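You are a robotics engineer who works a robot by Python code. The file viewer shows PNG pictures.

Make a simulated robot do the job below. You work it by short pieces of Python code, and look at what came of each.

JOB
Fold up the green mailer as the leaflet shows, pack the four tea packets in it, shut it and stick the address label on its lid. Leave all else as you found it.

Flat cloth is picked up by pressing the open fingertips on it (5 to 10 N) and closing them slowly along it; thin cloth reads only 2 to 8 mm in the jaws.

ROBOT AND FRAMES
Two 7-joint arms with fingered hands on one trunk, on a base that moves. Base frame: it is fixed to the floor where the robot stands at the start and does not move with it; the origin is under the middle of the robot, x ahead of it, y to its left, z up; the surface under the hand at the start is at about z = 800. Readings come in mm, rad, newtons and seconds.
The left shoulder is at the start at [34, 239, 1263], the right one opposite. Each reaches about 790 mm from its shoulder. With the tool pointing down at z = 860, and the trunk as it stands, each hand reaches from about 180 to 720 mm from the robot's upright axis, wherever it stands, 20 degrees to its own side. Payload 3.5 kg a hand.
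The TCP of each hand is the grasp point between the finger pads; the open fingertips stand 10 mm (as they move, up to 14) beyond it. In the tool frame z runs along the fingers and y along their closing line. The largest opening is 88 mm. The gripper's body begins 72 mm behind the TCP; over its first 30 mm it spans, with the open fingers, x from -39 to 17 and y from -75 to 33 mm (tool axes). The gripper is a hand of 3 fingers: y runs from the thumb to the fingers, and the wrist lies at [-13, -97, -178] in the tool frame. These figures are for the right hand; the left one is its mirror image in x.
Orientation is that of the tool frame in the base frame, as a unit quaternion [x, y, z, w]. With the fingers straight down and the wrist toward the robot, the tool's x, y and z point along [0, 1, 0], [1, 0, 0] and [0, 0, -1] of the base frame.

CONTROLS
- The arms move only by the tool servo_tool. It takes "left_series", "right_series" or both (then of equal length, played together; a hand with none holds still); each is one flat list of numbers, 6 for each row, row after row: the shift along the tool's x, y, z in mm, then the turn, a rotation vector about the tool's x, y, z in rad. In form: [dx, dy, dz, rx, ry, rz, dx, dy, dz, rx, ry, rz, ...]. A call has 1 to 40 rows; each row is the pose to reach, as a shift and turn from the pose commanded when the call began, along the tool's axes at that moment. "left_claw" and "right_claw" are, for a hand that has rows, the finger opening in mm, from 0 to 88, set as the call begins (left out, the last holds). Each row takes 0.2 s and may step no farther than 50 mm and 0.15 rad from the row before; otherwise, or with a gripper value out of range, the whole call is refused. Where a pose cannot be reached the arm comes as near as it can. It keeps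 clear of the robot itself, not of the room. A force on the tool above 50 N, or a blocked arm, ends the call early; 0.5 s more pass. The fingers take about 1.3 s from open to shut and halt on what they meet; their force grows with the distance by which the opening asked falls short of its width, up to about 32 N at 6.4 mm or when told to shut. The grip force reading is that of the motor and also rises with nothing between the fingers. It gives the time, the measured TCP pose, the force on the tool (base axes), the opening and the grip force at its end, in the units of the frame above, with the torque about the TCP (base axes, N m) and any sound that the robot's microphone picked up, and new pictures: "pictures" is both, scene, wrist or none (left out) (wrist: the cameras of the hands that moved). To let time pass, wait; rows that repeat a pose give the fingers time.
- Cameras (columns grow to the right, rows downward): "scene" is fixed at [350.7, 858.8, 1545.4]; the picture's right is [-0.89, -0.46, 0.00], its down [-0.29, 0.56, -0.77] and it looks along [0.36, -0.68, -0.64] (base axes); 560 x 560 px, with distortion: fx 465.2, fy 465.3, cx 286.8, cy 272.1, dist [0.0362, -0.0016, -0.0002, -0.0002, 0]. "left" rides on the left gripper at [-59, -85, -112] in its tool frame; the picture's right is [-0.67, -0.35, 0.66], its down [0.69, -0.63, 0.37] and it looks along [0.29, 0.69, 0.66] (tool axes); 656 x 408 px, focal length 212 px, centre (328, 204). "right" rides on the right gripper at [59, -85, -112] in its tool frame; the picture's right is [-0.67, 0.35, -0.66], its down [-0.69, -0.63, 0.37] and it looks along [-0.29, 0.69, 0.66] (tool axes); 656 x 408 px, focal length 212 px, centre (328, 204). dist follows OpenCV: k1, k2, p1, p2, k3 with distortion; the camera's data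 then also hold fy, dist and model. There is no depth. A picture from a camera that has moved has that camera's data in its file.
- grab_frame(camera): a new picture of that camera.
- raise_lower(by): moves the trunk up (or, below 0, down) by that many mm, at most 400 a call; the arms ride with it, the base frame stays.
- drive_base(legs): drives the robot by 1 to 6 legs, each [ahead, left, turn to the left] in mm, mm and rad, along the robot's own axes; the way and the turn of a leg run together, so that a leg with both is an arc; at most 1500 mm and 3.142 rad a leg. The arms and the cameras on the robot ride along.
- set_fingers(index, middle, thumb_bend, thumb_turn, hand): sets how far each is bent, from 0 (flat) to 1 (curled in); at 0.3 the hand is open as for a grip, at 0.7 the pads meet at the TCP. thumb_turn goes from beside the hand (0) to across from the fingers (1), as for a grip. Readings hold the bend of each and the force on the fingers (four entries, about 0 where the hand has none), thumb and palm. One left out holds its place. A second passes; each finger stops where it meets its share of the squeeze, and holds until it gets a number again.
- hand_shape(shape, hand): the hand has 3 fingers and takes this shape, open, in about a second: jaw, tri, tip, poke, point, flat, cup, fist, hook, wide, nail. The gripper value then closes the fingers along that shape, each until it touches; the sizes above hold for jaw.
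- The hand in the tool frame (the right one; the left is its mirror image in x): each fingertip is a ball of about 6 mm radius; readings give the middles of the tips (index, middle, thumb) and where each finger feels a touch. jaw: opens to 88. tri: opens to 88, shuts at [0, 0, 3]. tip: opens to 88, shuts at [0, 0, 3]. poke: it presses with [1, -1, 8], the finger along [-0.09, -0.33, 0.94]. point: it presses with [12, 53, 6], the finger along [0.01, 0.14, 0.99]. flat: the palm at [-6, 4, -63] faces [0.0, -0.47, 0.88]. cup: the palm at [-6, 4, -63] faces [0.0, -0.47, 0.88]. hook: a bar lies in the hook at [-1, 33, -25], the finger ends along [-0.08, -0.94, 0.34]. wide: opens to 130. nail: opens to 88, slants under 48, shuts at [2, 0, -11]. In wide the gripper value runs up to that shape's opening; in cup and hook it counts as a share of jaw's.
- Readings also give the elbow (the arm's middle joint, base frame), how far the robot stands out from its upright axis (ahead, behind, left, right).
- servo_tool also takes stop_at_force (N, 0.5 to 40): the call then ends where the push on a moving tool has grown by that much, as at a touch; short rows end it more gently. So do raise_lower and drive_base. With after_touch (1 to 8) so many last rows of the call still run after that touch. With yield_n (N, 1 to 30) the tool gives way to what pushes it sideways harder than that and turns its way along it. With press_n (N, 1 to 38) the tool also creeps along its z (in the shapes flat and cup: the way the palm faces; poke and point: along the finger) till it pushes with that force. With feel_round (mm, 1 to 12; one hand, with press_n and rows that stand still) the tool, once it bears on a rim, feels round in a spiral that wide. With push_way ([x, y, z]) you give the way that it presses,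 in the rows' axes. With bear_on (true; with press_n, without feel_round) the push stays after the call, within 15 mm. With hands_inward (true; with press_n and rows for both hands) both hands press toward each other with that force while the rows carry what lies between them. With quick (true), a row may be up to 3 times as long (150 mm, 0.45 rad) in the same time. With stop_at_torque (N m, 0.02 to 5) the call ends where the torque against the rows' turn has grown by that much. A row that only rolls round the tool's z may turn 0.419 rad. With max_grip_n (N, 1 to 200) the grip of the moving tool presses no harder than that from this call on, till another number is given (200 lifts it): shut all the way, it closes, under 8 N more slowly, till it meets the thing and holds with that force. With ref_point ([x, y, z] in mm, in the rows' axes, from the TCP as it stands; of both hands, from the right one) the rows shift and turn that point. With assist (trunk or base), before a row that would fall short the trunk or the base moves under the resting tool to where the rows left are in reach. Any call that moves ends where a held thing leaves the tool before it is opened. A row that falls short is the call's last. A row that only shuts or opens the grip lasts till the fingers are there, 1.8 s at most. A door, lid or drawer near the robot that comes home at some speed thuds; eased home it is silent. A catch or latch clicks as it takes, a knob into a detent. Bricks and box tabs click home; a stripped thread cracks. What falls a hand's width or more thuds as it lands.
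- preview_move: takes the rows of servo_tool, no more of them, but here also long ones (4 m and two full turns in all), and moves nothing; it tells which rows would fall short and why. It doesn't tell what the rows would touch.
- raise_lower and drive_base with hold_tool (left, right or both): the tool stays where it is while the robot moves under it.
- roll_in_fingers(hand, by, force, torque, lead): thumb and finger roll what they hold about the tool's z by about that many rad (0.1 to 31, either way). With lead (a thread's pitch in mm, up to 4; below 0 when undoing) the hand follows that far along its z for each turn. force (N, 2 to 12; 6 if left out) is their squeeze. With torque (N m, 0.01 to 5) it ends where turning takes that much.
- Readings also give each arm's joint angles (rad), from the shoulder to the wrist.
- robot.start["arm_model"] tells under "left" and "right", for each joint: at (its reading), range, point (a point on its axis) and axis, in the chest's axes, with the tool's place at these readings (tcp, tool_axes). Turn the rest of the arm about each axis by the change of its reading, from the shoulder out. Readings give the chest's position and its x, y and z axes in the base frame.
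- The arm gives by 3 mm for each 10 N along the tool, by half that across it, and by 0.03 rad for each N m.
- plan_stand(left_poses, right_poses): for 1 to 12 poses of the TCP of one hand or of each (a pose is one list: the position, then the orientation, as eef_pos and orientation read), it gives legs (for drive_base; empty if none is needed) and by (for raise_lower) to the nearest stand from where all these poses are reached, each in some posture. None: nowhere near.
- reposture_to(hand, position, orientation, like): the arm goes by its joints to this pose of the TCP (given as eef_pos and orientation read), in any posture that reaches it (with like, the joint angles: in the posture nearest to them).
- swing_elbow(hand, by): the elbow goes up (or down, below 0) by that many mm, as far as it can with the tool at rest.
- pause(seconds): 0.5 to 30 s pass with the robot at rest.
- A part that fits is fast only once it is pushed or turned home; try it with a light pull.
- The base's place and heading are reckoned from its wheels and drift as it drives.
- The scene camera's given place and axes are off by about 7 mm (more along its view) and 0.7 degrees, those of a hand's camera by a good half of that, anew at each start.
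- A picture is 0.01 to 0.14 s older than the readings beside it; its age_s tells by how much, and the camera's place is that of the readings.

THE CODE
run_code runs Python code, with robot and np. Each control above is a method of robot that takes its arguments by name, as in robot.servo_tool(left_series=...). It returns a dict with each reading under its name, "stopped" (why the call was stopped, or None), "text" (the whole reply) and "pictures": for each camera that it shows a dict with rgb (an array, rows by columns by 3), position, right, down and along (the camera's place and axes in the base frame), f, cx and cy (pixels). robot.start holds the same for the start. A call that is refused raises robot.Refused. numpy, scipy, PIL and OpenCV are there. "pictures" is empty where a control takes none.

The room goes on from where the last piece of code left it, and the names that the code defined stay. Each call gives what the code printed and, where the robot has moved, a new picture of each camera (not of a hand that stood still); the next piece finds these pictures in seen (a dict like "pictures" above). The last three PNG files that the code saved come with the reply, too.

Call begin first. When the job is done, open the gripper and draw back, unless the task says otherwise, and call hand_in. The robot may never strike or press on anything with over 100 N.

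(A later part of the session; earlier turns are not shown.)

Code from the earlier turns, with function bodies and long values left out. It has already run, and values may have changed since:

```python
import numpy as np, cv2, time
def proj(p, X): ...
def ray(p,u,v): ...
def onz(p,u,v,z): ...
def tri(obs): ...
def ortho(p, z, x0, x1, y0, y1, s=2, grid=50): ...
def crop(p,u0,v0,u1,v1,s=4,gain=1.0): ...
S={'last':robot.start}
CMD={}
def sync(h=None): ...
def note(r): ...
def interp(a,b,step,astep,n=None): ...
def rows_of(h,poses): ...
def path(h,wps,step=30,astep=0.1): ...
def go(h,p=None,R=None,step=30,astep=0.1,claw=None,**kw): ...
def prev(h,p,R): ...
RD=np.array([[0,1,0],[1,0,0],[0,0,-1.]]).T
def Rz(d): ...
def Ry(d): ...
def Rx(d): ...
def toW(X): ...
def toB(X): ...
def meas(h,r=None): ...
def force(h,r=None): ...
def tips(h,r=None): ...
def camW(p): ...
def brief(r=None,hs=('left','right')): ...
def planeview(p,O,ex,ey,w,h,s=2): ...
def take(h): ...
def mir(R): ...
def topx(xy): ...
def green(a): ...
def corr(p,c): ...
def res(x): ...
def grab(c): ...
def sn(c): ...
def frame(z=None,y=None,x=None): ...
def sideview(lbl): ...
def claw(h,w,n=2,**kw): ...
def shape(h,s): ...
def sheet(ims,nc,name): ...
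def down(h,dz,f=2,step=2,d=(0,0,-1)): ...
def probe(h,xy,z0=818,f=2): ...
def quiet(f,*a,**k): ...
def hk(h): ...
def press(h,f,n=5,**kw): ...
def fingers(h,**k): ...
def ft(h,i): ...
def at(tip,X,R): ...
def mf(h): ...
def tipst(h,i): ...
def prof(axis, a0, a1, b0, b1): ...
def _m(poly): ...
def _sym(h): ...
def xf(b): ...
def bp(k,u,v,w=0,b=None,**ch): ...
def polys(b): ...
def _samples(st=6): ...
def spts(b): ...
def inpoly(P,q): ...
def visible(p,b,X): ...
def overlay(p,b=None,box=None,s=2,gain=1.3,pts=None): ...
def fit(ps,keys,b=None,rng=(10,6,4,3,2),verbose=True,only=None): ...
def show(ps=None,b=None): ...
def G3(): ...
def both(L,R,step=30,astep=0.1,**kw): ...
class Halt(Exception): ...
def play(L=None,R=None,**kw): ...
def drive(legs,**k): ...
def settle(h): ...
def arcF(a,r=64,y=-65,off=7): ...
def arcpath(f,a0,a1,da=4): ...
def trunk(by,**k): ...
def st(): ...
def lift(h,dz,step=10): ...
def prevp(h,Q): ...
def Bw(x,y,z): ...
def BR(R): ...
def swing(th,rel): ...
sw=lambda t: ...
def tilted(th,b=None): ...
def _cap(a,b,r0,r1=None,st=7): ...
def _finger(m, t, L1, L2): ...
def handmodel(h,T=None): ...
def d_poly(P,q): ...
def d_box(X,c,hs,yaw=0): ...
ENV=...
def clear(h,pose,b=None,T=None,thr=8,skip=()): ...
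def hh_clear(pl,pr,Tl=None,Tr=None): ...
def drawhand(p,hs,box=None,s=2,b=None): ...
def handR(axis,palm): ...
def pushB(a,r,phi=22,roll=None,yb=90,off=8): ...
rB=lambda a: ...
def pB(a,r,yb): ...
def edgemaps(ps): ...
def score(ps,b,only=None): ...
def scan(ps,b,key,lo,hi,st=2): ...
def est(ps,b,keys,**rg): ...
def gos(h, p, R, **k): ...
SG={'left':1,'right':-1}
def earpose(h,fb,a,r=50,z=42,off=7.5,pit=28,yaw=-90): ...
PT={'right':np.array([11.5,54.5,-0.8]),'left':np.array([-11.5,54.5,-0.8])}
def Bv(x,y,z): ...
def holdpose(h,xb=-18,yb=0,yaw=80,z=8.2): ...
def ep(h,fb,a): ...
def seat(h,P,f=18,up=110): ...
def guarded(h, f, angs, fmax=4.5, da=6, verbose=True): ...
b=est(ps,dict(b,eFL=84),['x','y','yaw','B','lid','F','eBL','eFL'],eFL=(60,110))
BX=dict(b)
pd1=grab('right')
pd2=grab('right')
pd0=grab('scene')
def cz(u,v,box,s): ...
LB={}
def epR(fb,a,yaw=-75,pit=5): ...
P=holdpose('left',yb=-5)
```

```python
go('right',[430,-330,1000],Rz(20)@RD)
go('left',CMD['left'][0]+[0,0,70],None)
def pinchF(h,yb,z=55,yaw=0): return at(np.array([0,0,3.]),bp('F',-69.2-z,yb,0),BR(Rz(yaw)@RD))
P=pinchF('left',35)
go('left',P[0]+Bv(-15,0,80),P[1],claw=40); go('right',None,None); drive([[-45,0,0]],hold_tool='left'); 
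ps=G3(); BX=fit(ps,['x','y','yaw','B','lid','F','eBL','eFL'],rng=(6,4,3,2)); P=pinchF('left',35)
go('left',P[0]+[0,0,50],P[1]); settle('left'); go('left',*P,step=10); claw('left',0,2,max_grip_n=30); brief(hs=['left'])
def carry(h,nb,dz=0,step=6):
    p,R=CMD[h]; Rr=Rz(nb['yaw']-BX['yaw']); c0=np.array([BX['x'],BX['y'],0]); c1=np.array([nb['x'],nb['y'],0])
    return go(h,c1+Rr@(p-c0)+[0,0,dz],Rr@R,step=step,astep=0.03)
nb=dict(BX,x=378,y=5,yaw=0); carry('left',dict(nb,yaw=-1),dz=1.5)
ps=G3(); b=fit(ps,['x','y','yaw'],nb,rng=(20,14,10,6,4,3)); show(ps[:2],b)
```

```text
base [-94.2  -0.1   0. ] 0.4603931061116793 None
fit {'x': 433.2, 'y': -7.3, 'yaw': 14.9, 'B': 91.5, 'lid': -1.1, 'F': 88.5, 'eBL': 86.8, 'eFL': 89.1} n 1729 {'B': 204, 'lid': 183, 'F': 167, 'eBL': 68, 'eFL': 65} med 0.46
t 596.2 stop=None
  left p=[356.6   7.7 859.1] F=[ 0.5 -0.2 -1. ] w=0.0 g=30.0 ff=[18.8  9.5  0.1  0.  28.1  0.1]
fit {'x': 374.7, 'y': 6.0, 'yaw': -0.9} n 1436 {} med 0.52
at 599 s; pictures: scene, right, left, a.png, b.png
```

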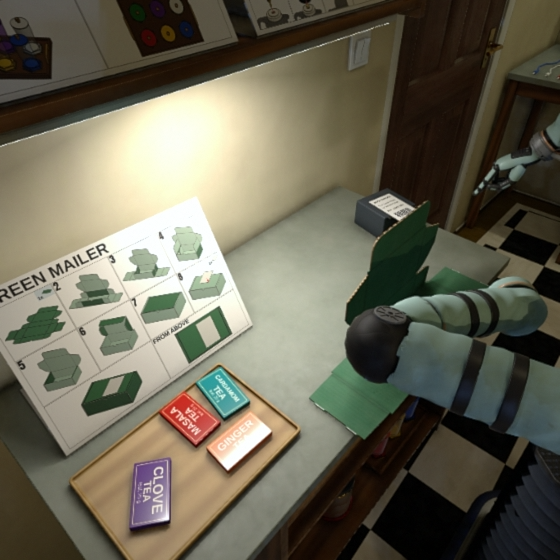

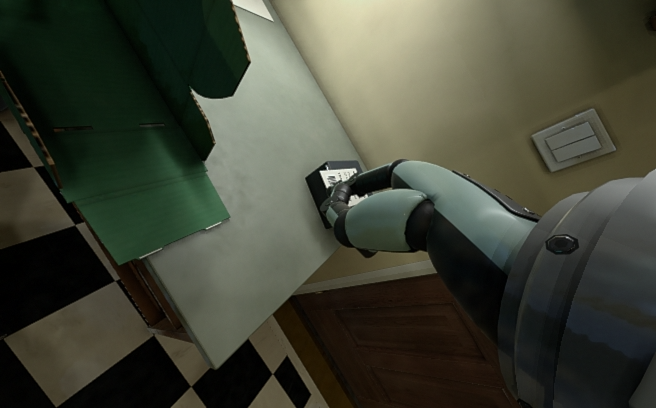

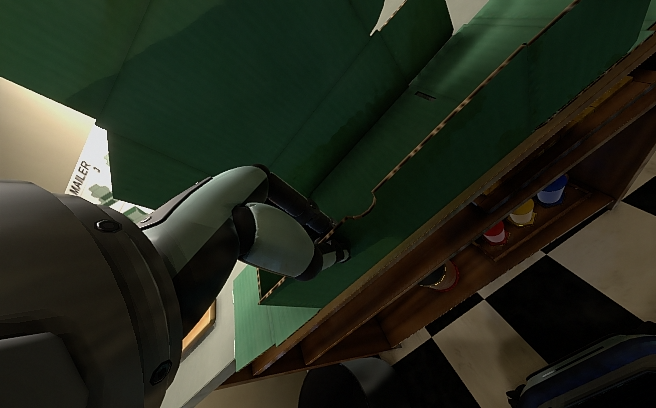

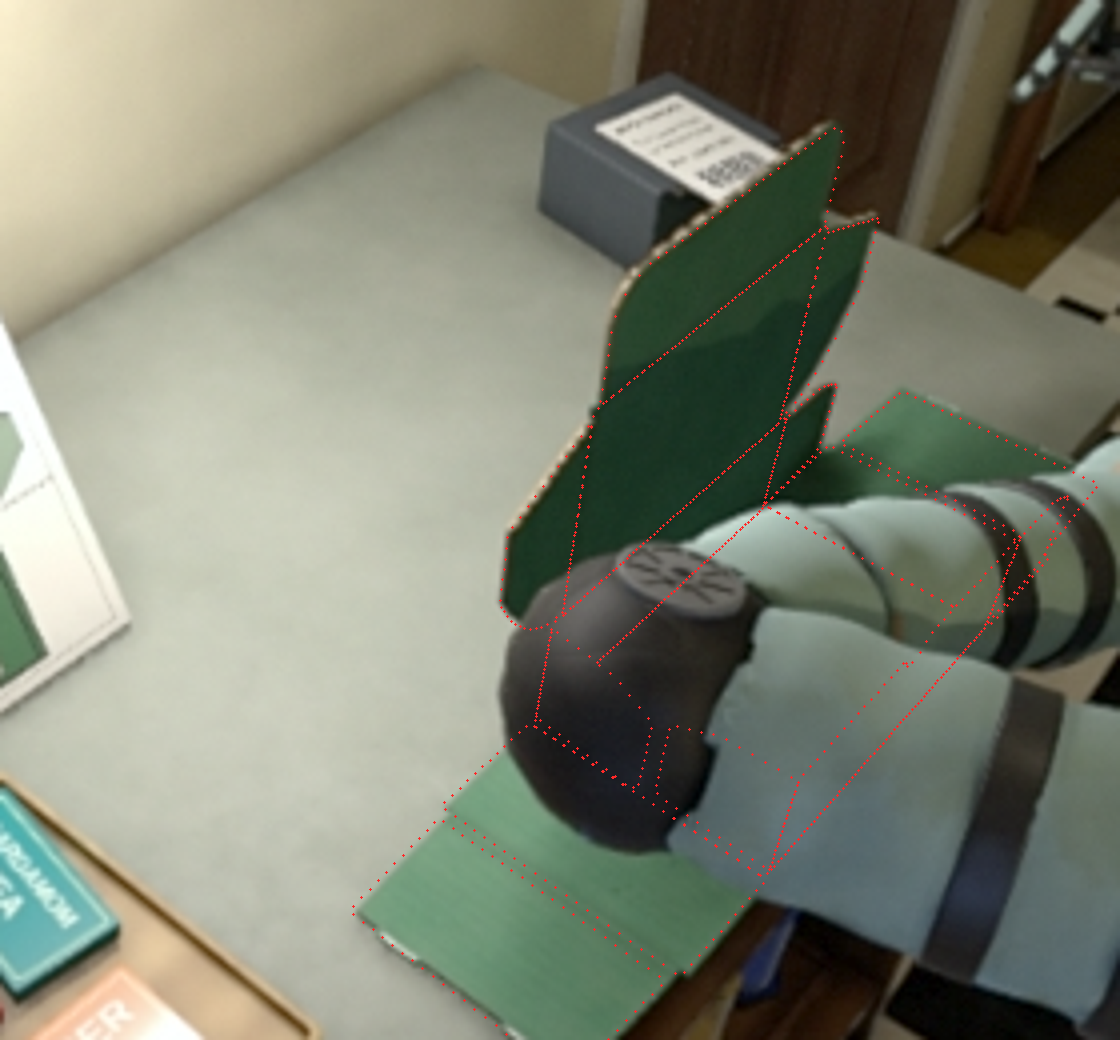

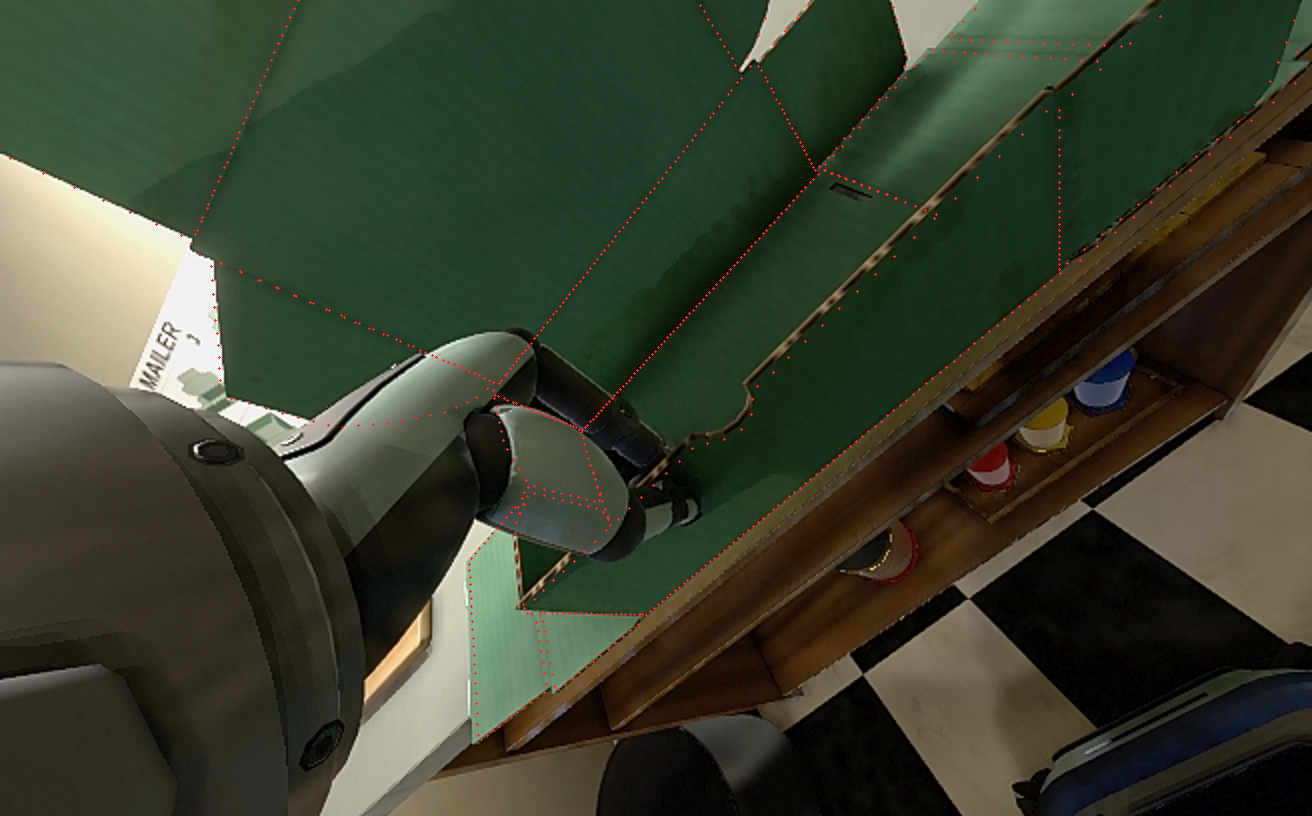

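```python
st(); BX=dict(b)
go('left',CMD['left'][0]+[0,0,-1.5],None); claw('left',40); lift('left',60); claw('left',88); st()
ps=G3(); BX=fit(ps,['x','y','yaw','B','lid','F','eBL','eFL'],rng=(6,4,3,2))
P=holdpose('left',xb=-8,yb=-5); print(clear('left',P,thr=15,skip=('floor','table')),'|',prevp('left',[(P[0]+Bv(-15,0,110),P[1]),P]))
for q in path('left',[(P[0]+Bv(-15,0,110),P[1])],astep=0.3): print(clear('left',q,thr=15))
```

```text
chest [ -61.3    0.5 1098.7] up [20.2 -0.  97.9] travel [-179.0, 275.0] elbows [ 289.2  324.8 1114.4] [  69.6 -529.  1096.9]
chest [ -61.3    0.4 1098.7] up [20.2 -0.  97.9] travel [-179.0, 275.0] elbows [ 280.3  326.4 1161.2] [  69.6 -529.  1096.9]
fit {'x': 372.8, 'y': 5.2, 'yaw': -0.5, 'B': 91.1, 'lid': -0.3, 'F': 89.9, 'eBL': 87.8, 'eFL': 89.3} n 1410 {'B': 151, 'lid': 153, 'F': 99, 'eBL': 46, 'eFL': 34} med 0.45
 | every row is in reach
at 609 s; pictures: scene, left
```

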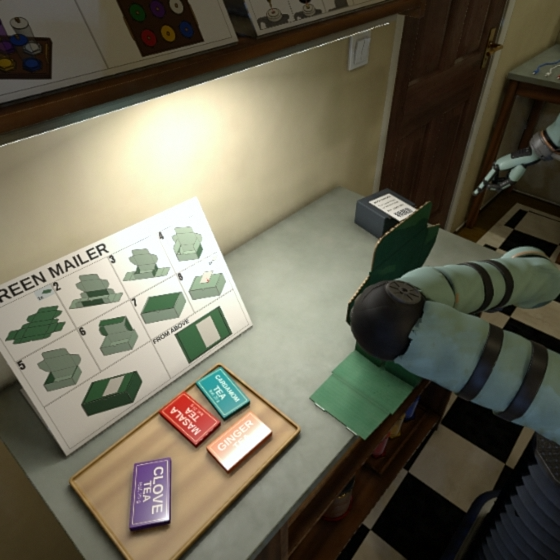

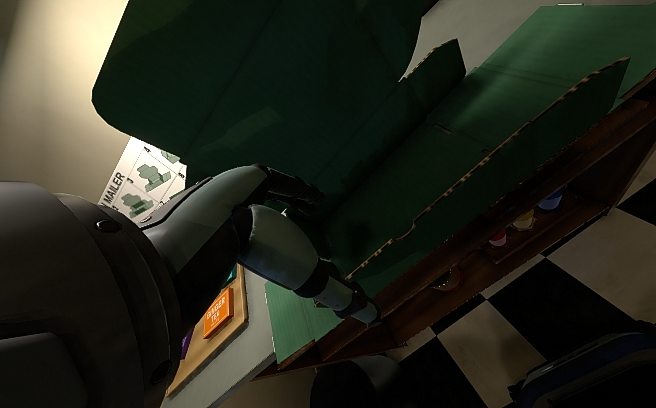

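```python
seat('left',P); st()
eB=lambda a:earpose('right','B',a,r=np.interp(a,[40,90],[57,52]),z=np.interp(a,[40,90],[15,26]),pit=12,yaw=-88)
eF=lambda a:earpose('right','F',a,r=np.interp(a,[40,90],[57,52]),z=np.interp(a,[40,90],[15,26]),pit=12,yaw=-88)
Q=eB(-18); print(clear('right',Q,thr=25),'|',prevp('right',[(Q[0]+Bv(0,-40,70),Q[1])]+[eB(a) for a in range(-18,125,10)]+[eF(a) for a in range(-18,125,10)]))
go('right',Q[0]+Bv(0,-40,110),Q[1]); settle('right'); st(); print(ft('right',0))
ps=G3(); BX=fit(ps,['x','y','yaw','B','lid','F','eBL','eFL','eBR','eFR'],rng=(6,4,3,2)); show(ps)
```

```text
seated [363.6   1.  811.4] [0.1, 17.3, 0.0, 0.1, 1.1, 0.0]
chest [ -62.1    0.7 1098.8] up [20.1  0.1 98. ] travel [-179.0, 276.0] elbows [ 250.6  370.5 1008.4] [  65.5 -529.8 1098.9]
indextip/table:8 index/table:14 indextip/eBR:16 index/eBR:16 indextip/SR:19 thumbtip/eBR:20 thumb/eBR:22 index/SR:23 | every row is in reach
chest [ -61.1    0.9 1099.3] up [20.1  0.1 98. ] travel [-179.0, 276.0] elbows [ 252.5  366.  1010.5] [ 205.1 -426.5  991.3]
[11.7 49.5  1.6]
fit {'x': 373.7, 'y': 3.0, 'yaw': -0.1, 'B': 91.7, 'lid': -1.1, 'F': 89.4, 'eBL': 86.8, 'eFL': 87.4, 'eBR': -2.0, 'eFR': -1.6} n 1897 {'B': 155, 'lid': 193, 'F': 231, 'eBL': 62, 'eFL': 56, 'eBR': 76, 'eFR': 93} med 0.47
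at 627 s; pictures: scene, right, left, a.png, b.png, c.png
```

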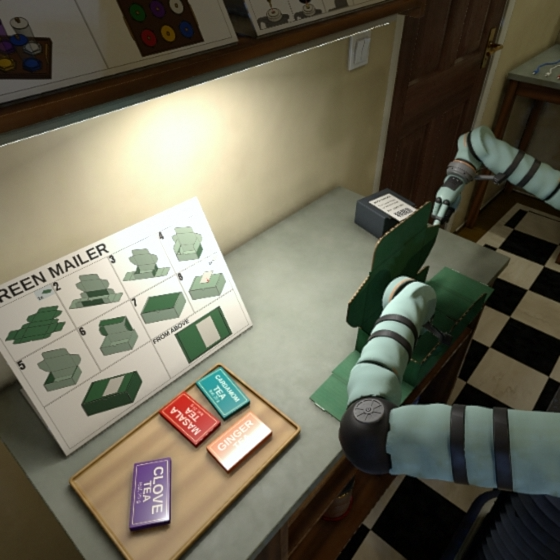

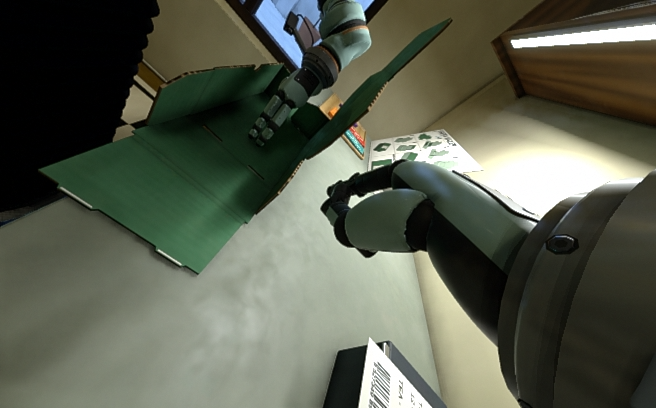

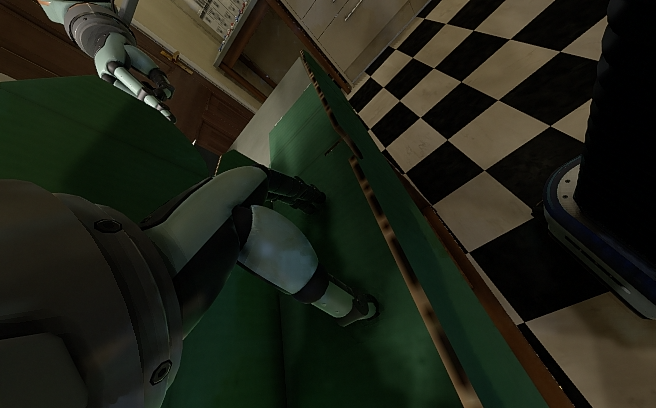

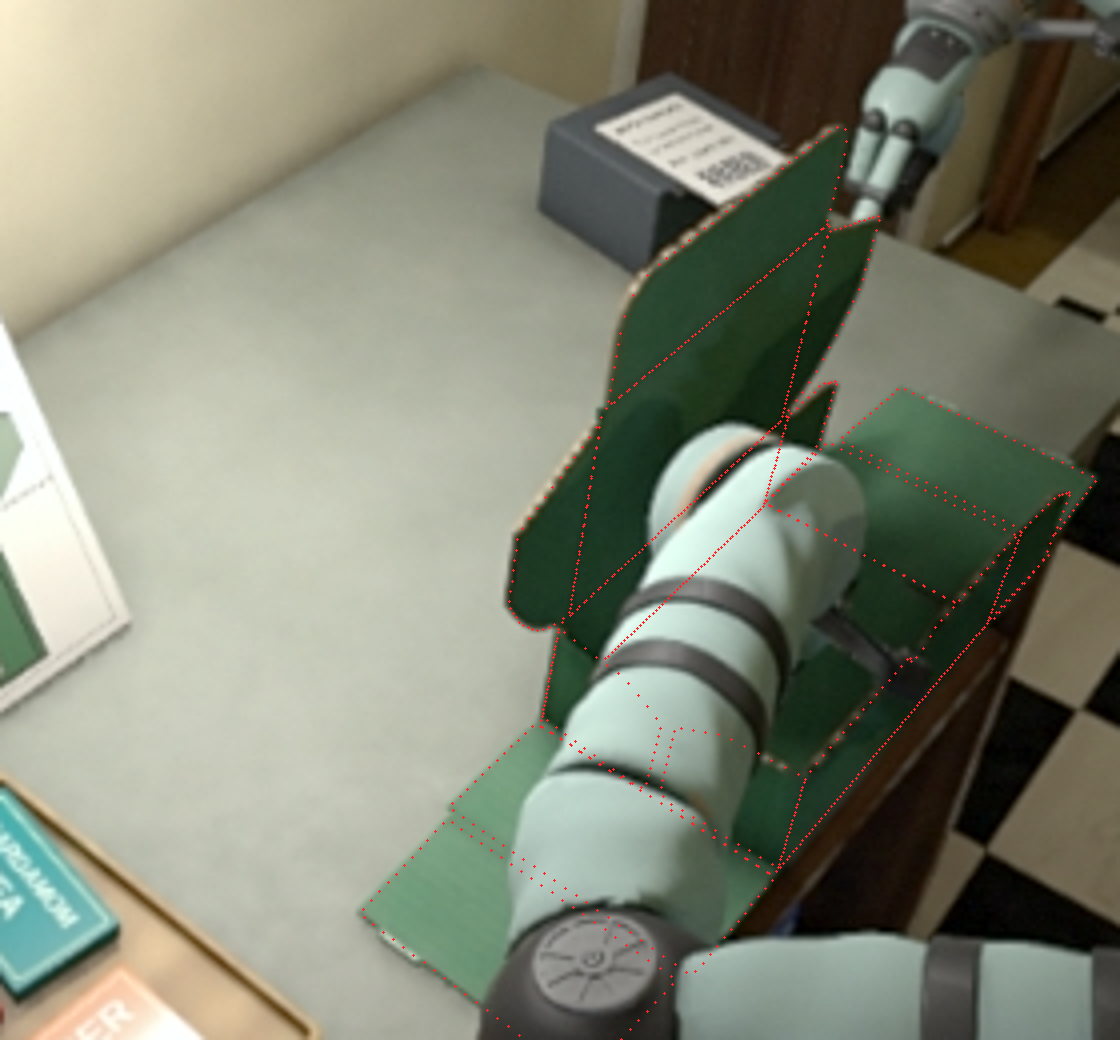

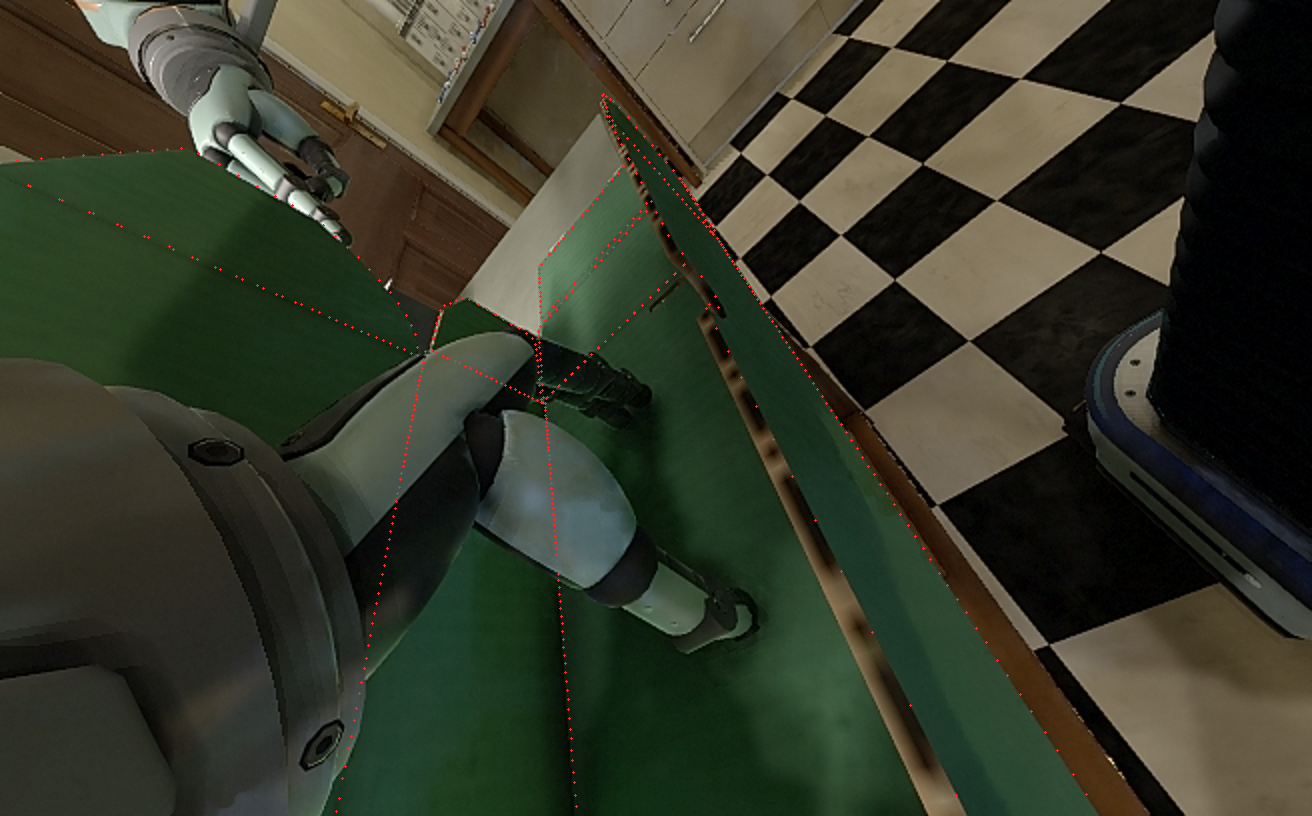

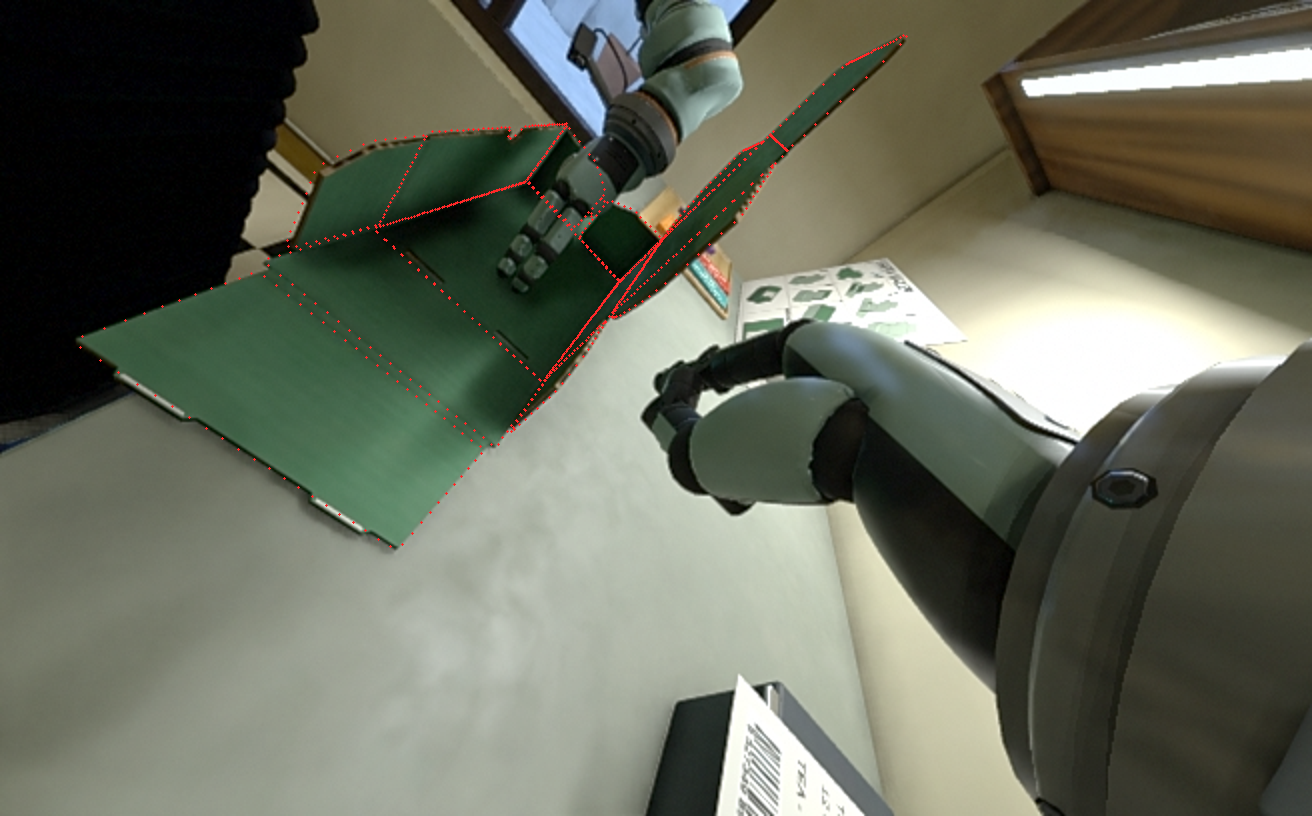

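```python
shape('right','point'); print(S['last']['right_fingertips']); PT['right']=(ft('right',0)+np.array([11.7,49.5,1.6]))/2 if abs(ft('right',0)[1]-49.5)<2 else ft('right',0)
Q=eB(-18); go('right',Q[0]+Bv(0,-25,0),Q[1],step=15); go('right',*Q,step=10)
res_=guarded('right',eB,[-18,0,12,24,36,50,70,90,104,118])
assert res_ is None
play(R=arcpath(eB,118,62,8)); go('right',CMD['right'][0]+Bv(0,-70,50),None,step=15)
ps=G3(); b=est(ps,dict(BX,eBR=82),['x','y','yaw','B','lid','F','eBR'],eBR=(50,120)); BX=b
Q=eF(-18); go('right',Q[0]+Bv(0,-45,45),Q[1],step=20); go('right',Q[0]+Bv(0,-25,0),None,step=15); go('right',*Q,step=10)
res_=guarded('right',eF,[-18,0,12,24,36,50,70,90,104,122])
assert res_ is None
play(R=arcpath(eF,122,62,8)); go('right',CMD['right'][0]+Bv(20,-70,70),None,step=15)
ps=G3(); b=est(ps,dict(BX,eFR=82),['x','y','yaw','B','lid','F','eBR','eFR'],eFR=(50,120)); show(ps,b)
```

```text
[[11.7, 49.5, 1.6], [-7.4, -6.1, -48.8], [14.5, 25.4, -22.3]]
  0 [-0.1  0.1  0.2] [0.0, 0.0, 0.1, 0.0, 0.0, 0.0] elb z 930
  12 [ 0.7 -0.4 -0.2] [0.6, 0.0, 0.0, 0.0, 0.0, 0.0] elb z 926
  24 [ 1.3 -0.1  0.6] [1.1, 0.0, 0.0, 0.1, 0.0, 0.1] elb z 922
  36 [ 0.9 -1.  -0.5] [1.3, 0.0, 0.0, 0.1, 0.0, 0.0] elb z 920
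  50 [ 0.6 -0.8  0.3] [1.0, 0.0, 0.0, 0.1, 0.1, 0.0] elb z 914
  70 [ 0.7 -0.5 -0.3] [0.9, 0.0, 0.0, 0.1, 0.0, 0.0] elb z 912
  90 [-0.4 -0.7 -0.5] [0.9, 0.0, 0.0, 0.0, 0.1, 0.1] elb z 910
  104 [ 0.1 -0.5 -0.7] [0.8, 0.1, 0.0, 0.1, 0.0, 0.1] elb z 912
  118 [-0.6 -0.6  0.1] [0.8, 0.0, 0.0, 0.1, 0.0, 0.0] elb z 908
fit {'x': 373.7, 'y': 4.8, 'yaw': -0.2, 'B': 91.8, 'lid': -1.3, 'F': 89.4, 'eBR': 84.2} n 1820 {'B': 119, 'lid': 207, 'F': 242, 'eBR': 84} med 0.48
  0 [-0.1  0.4 -0. ] [0.1, 0.0, 0.0, 0.1, 0.0, 0.0] elb z 904
  12 [-0.3 -0.2 -0.2] [0.9, 0.0, 0.0, 0.0, 0.0, 0.0] elb z 904
  24 [-1.2 -0.4  0.1] [1.2, 0.0, 0.0, 0.0, 0.0, 0.0] elb z 904
  36 [-0.8 -0.1  0. ] [1.0, 0.0, 0.0, 0.0, 0.0, 0.0] elb z 904
  50 [-0.4 -0.7 -0.1] [1.1, 0.0, 0.1, 0.0, 0.0, 0.1] elb z 904
  70 [-0.4 -0.3 -0.2] [0.9, 0.0, 0.1, 0.1, 0.1, 0.0] elb z 905
  90 [ 0.6 -0.6  0.1] [0.7, 0.1, 0.0, 0.0, 0.1, 0.1] elb z 902
  104 [ 0.4 -0.8  0. ] [0.6, 0.0, 0.0, 0.1, 0.1, 0.0] elb z 895
  122 [ 0.1 -0.6  0.1] [0.9, 0.0, 0.0, 0.0, 0.0, 0.0] elb z 894
fit {'x': 373.4, 'y': 5.3, 'yaw': -0.3, 'B': 91.5, 'lid': -1.0, 'F': 88.6, 'eBR': 83.2, 'eFR': 86.5} n 1758 {'B': 123, 'lid': 205, 'F': 210, 'eBR': 88, 'eFR': 108} med 0.43
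at 674 s; pictures: scene, right, a.png, b.png, c.png
```

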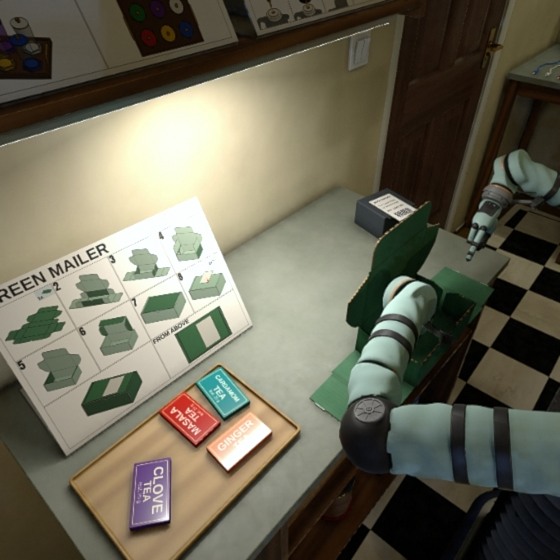

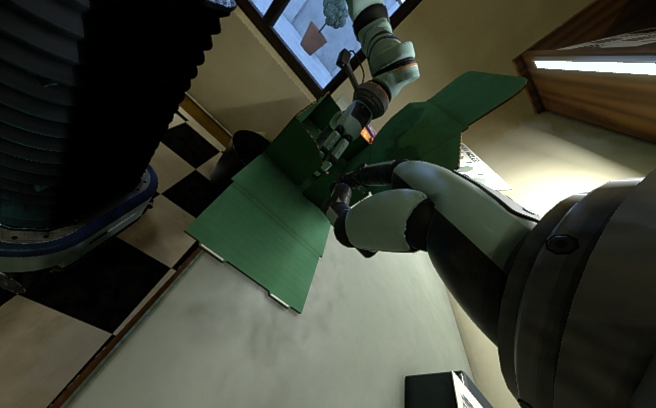

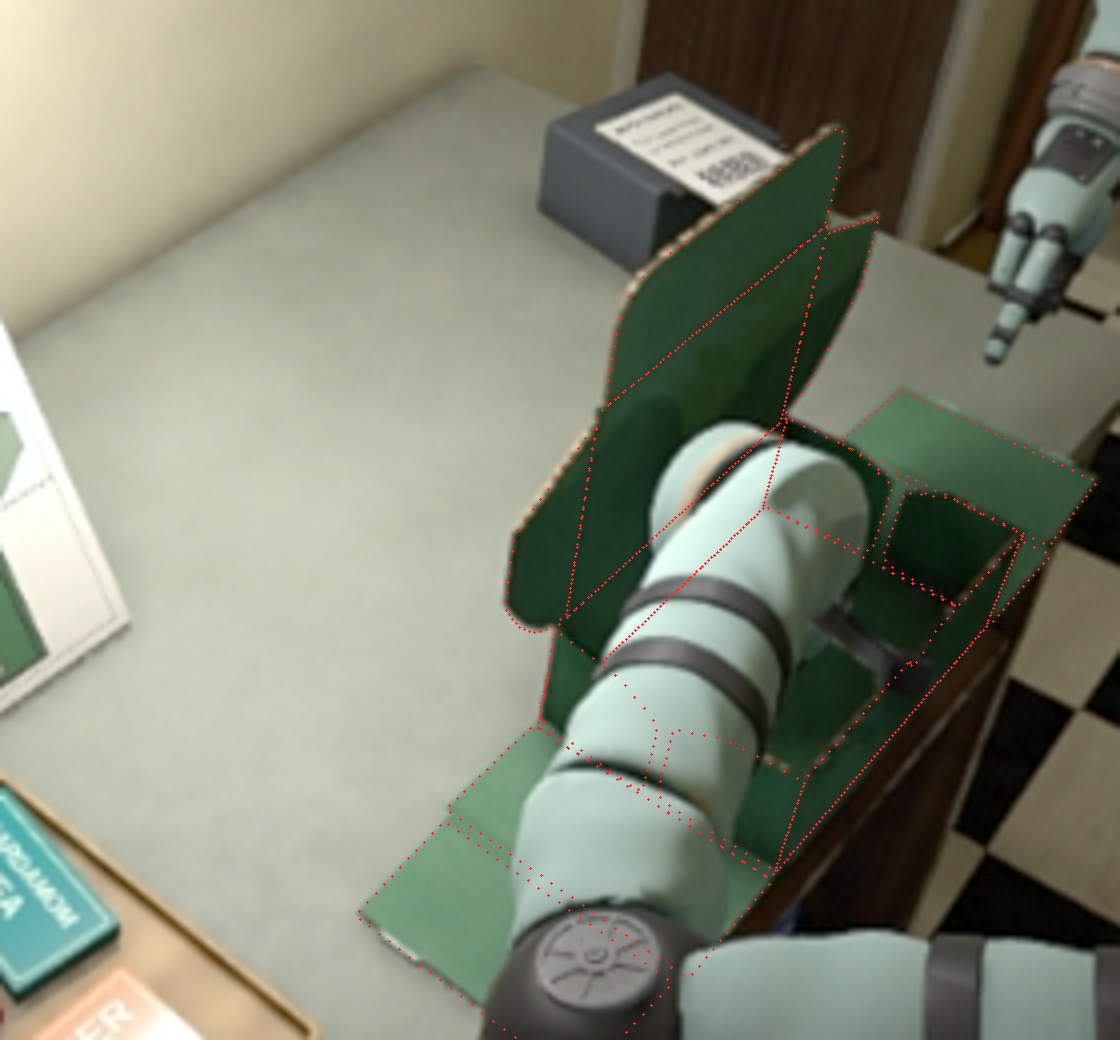

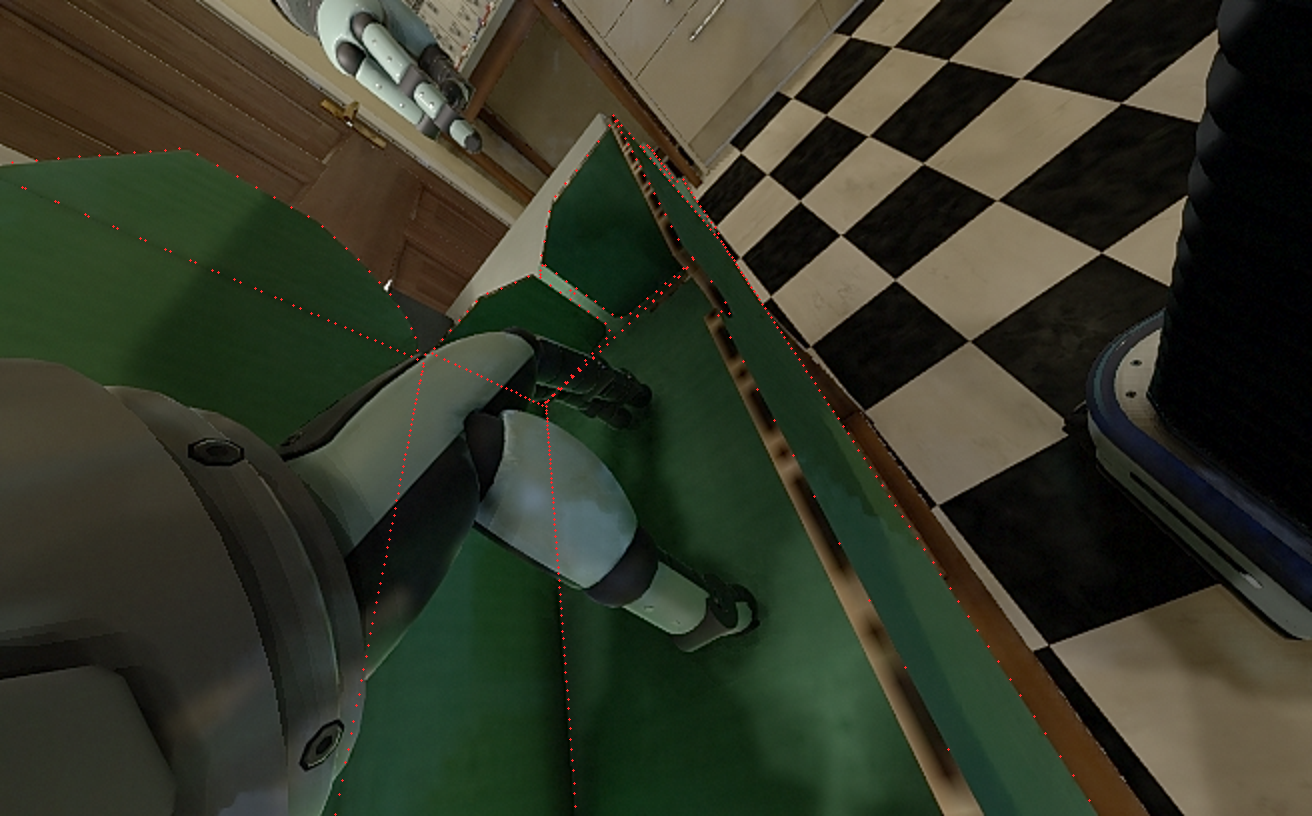

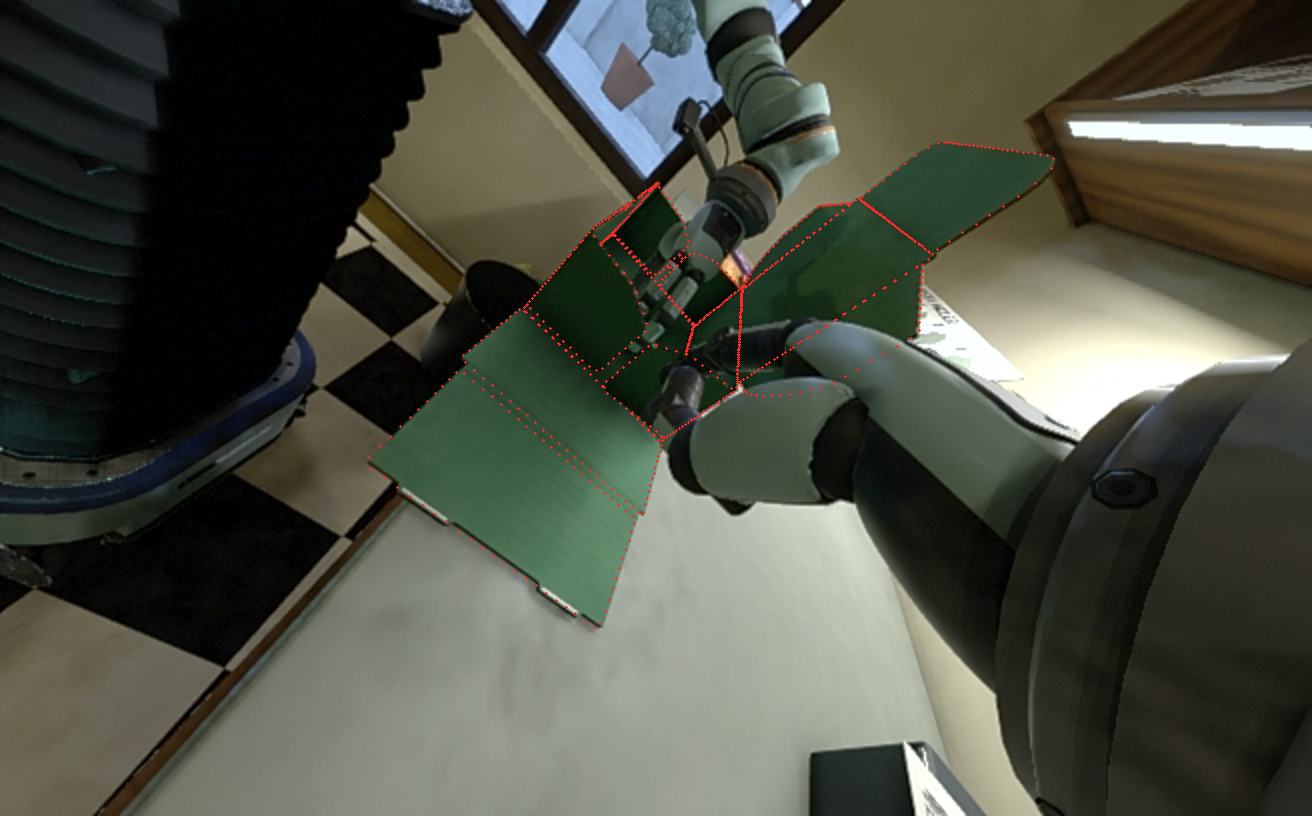

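```python
BX=dict(b)
lift('left',14,5); P=holdpose('left',xb=-8,yb=32,yaw=85); go('left',P[0]+[0,0,14],P[1],step=10); settle('left'); quiet(down,'left',20,2,1); press('left',20,7); print(tips('left'),S['last']['left_finger forces'])
go('right',CMD['right'][0]+Bv(0,-40,30),None)
def thumbhook(h):
    shape(h,'nail'); claw(h,45,max_grip_n=200)
    for i in range(3): fingers(h,index=0.03,middle=0.03)
    print(S['last'][h+'_fingertips'])
thumbhook('right')
ps=G3(); BX=fit(ps,['x','y','yaw','B','lid','F','eBR','eFR','dR','dL'],rng=(5,4,3,2))
THK={'right':np.array([0.5,-28.9,-10.8]),'left':np.array([-0.5,-28.9,-10.8])}
def Rs(h,R): return BR(R if h=='left' else mir(R))
def sidestate(h,th,ph):
    c='L' if h=='left' else 'R'; return dict(BX,**{'S'+c:th,'I'+c:ph})
def hookside(h,th,dz=0,out=0):
    c='L' if h=='left' else 'R'; s=SG[h]; ph=24*min(1,max(th,0)/20)
    X=bp('I'+c,np.interp(th,[5,40],[-53,-40]),s*(np.interp(th,[10,50],[254,246])+out),-7,b=sidestate(h,th,ph))+[0,0,dz]
    return at(THK[h],X,Rs(h,Rz(-np.interp(th,[10,50],[60,80]))@Ry(-22)@RD))
for th in [0,5,15,30,50,70,88]:
    Q=hookside('right',th); print(th,Q[0],clear('right',Q,sidestate('right',th,24*min(1,th/20)),thr=12),hh_clear(meas('left'),Q))
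Q=hookside('right',0,-8); print(clear('right',Q,thr=12),'|',clear('right',hookside('right',0,-8,25),thr=12))
print(prevp('right',[hookside('right',0,70,30),hookside('right',0,-8,25)]+[hookside('right',t) for t in range(0,89,8)]))
```

```text
!! left off by 7.3 mm 0.025 rad
[[365.  -13.4 810.4]
 [378.6 -12.9 809.6]
 [362.1  86.8 807.8]] [0.1, 17.8, 0.0, 0.0, 3.0, 0.1]
[[8.9, 77.6, -17.9], [-10.4, 86.0, -14.3], [-0.1, -29.3, -11.1]]
fit {'x': 373.2, 'y': 4.3, 'yaw': -0.2, 'B': 91.4, 'lid': -1.0, 'F': 88.6, 'eBR': 83.7, 'eFR': 86.1, 'dR': -0.6, 'dL': 3.2} n 1909 {'B': 138, 'lid': 216, 'F': 231, 'eBR': 109, 'eFR': 107, 'dR': 129, 'dL': 96} med 0.44
0 [ 335.  -223.1  795.3] thumb/IR:-1 thumbtip/IR:-0 thumbtip/table:9 (133, 'middle', 'indextip')
5 [ 335.  -223.   814.4] thumbtip/IR:0 thumb/IR:1 thenar/IR:11 (135, 'middle', 'indextip')
15 [ 337.6 -212.5  850.8] thumbtip/IR:0 thumb/IR:3 thenar/IR:10 (132, 'middle', 'indextip')
30 [ 339.6 -187.4  885.4] thumbtip/IR:0 thumb/IR:6 thenar/IR:10 (122, 'middle', 'middletip')
50 [ 338.3 -149.9  913.3] thumbtip/IR:1 thumb/IR:7 (104, 'palm', 'middletip')
70 [ 338.5 -107.7  931. ] thumbtip/IR:1 thumb/IR:7 (85, 'ring', 'middletip')
88 [338.7 -66.5 933.7] thumbtip/IR:1 thumb/IR:7 (45, 'ring', 'middletip')
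thumb/IR:0 thenar/IR:5 thumbtip/IR:8 thumbtip/table:9 | thumbtip/table:9
every row is in reach
at 694 s; pictures: scene, right, left
```

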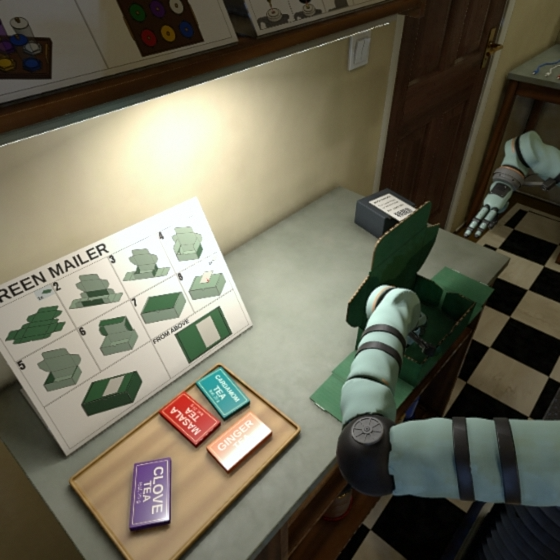

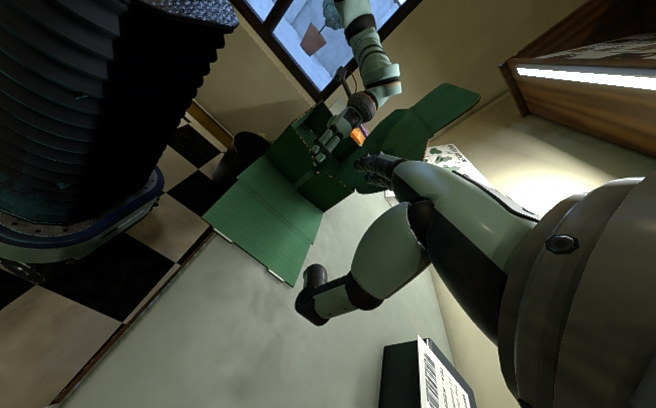

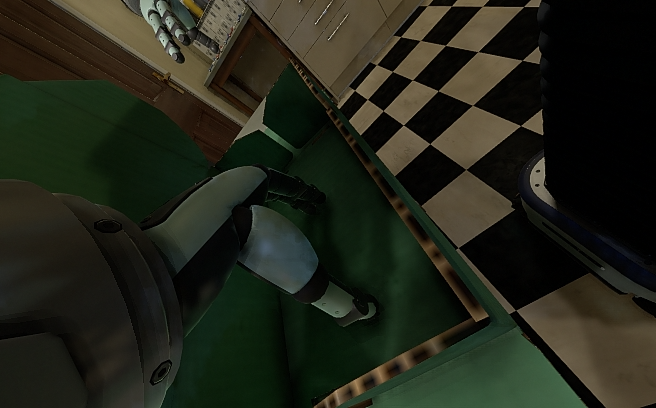

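```python
Q=hookside('right',0,70,30); go('right',*Q); settle('right')
go('right',*hookside('right',0,-6,25),step=12); print(mf('right')); go('right',*hookside('right',0,-6,1),step=6); print(mf('right'),tips('right')[2])
res_=guarded('right',lambda t:hookside('right',t),[-1,3,8,15,25,38,50],da=2.5)
ps=G3(); b=est(ps,sidestate('right',50,22),['x','y','yaw','B','lid','F','SR','IR'],SR=(30,70),IR=(0,50)); show(ps,b)
```

```text
[ 0.2 -0.4 -0.2]
[-0.1 -0.1  0.2] [ 317.2 -248.8  788.9]
  3 [-0.3  0.6 -0.2] [0.0, 0.1, 0.0, 0.1, 0.3, 0.1] elb z 872
  8 [-0.2  0.1 -0.6] [0.1, 0.0, 0.1, 0.1, 0.5, 0.0] elb z 878
  15 [-0.7 -0.4 -0.8] [0.0, 0.1, 0.0, 0.0, 0.8, 0.0] elb z 886
  25 [-1.  -1.1 -0.6] [0.0, 0.0, 0.1, 0.1, 1.0, 0.1] elb z 899
  38 [-0.4 -0.6 -0.6] [0.0, 0.0, 0.1, 0.1, 0.9, 0.0] elb z 914
  50 [ 0.4 -1.2 -0.5] [0.0, 0.0, 0.0, 0.0, 0.9, 0.0] elb z 922
fit {'x': 373.6, 'y': 5.2, 'yaw': -0.2, 'B': 88.2, 'lid': -1.0, 'F': 88.5, 'SR': 54.2, 'IR': 15.4} n 1787 {'B': 125, 'lid': 168, 'F': 252, 'SR': 112, 'IR': 160} med 0.47
at 713 s; pictures: scene, right, a.png, b.png, c.png
```

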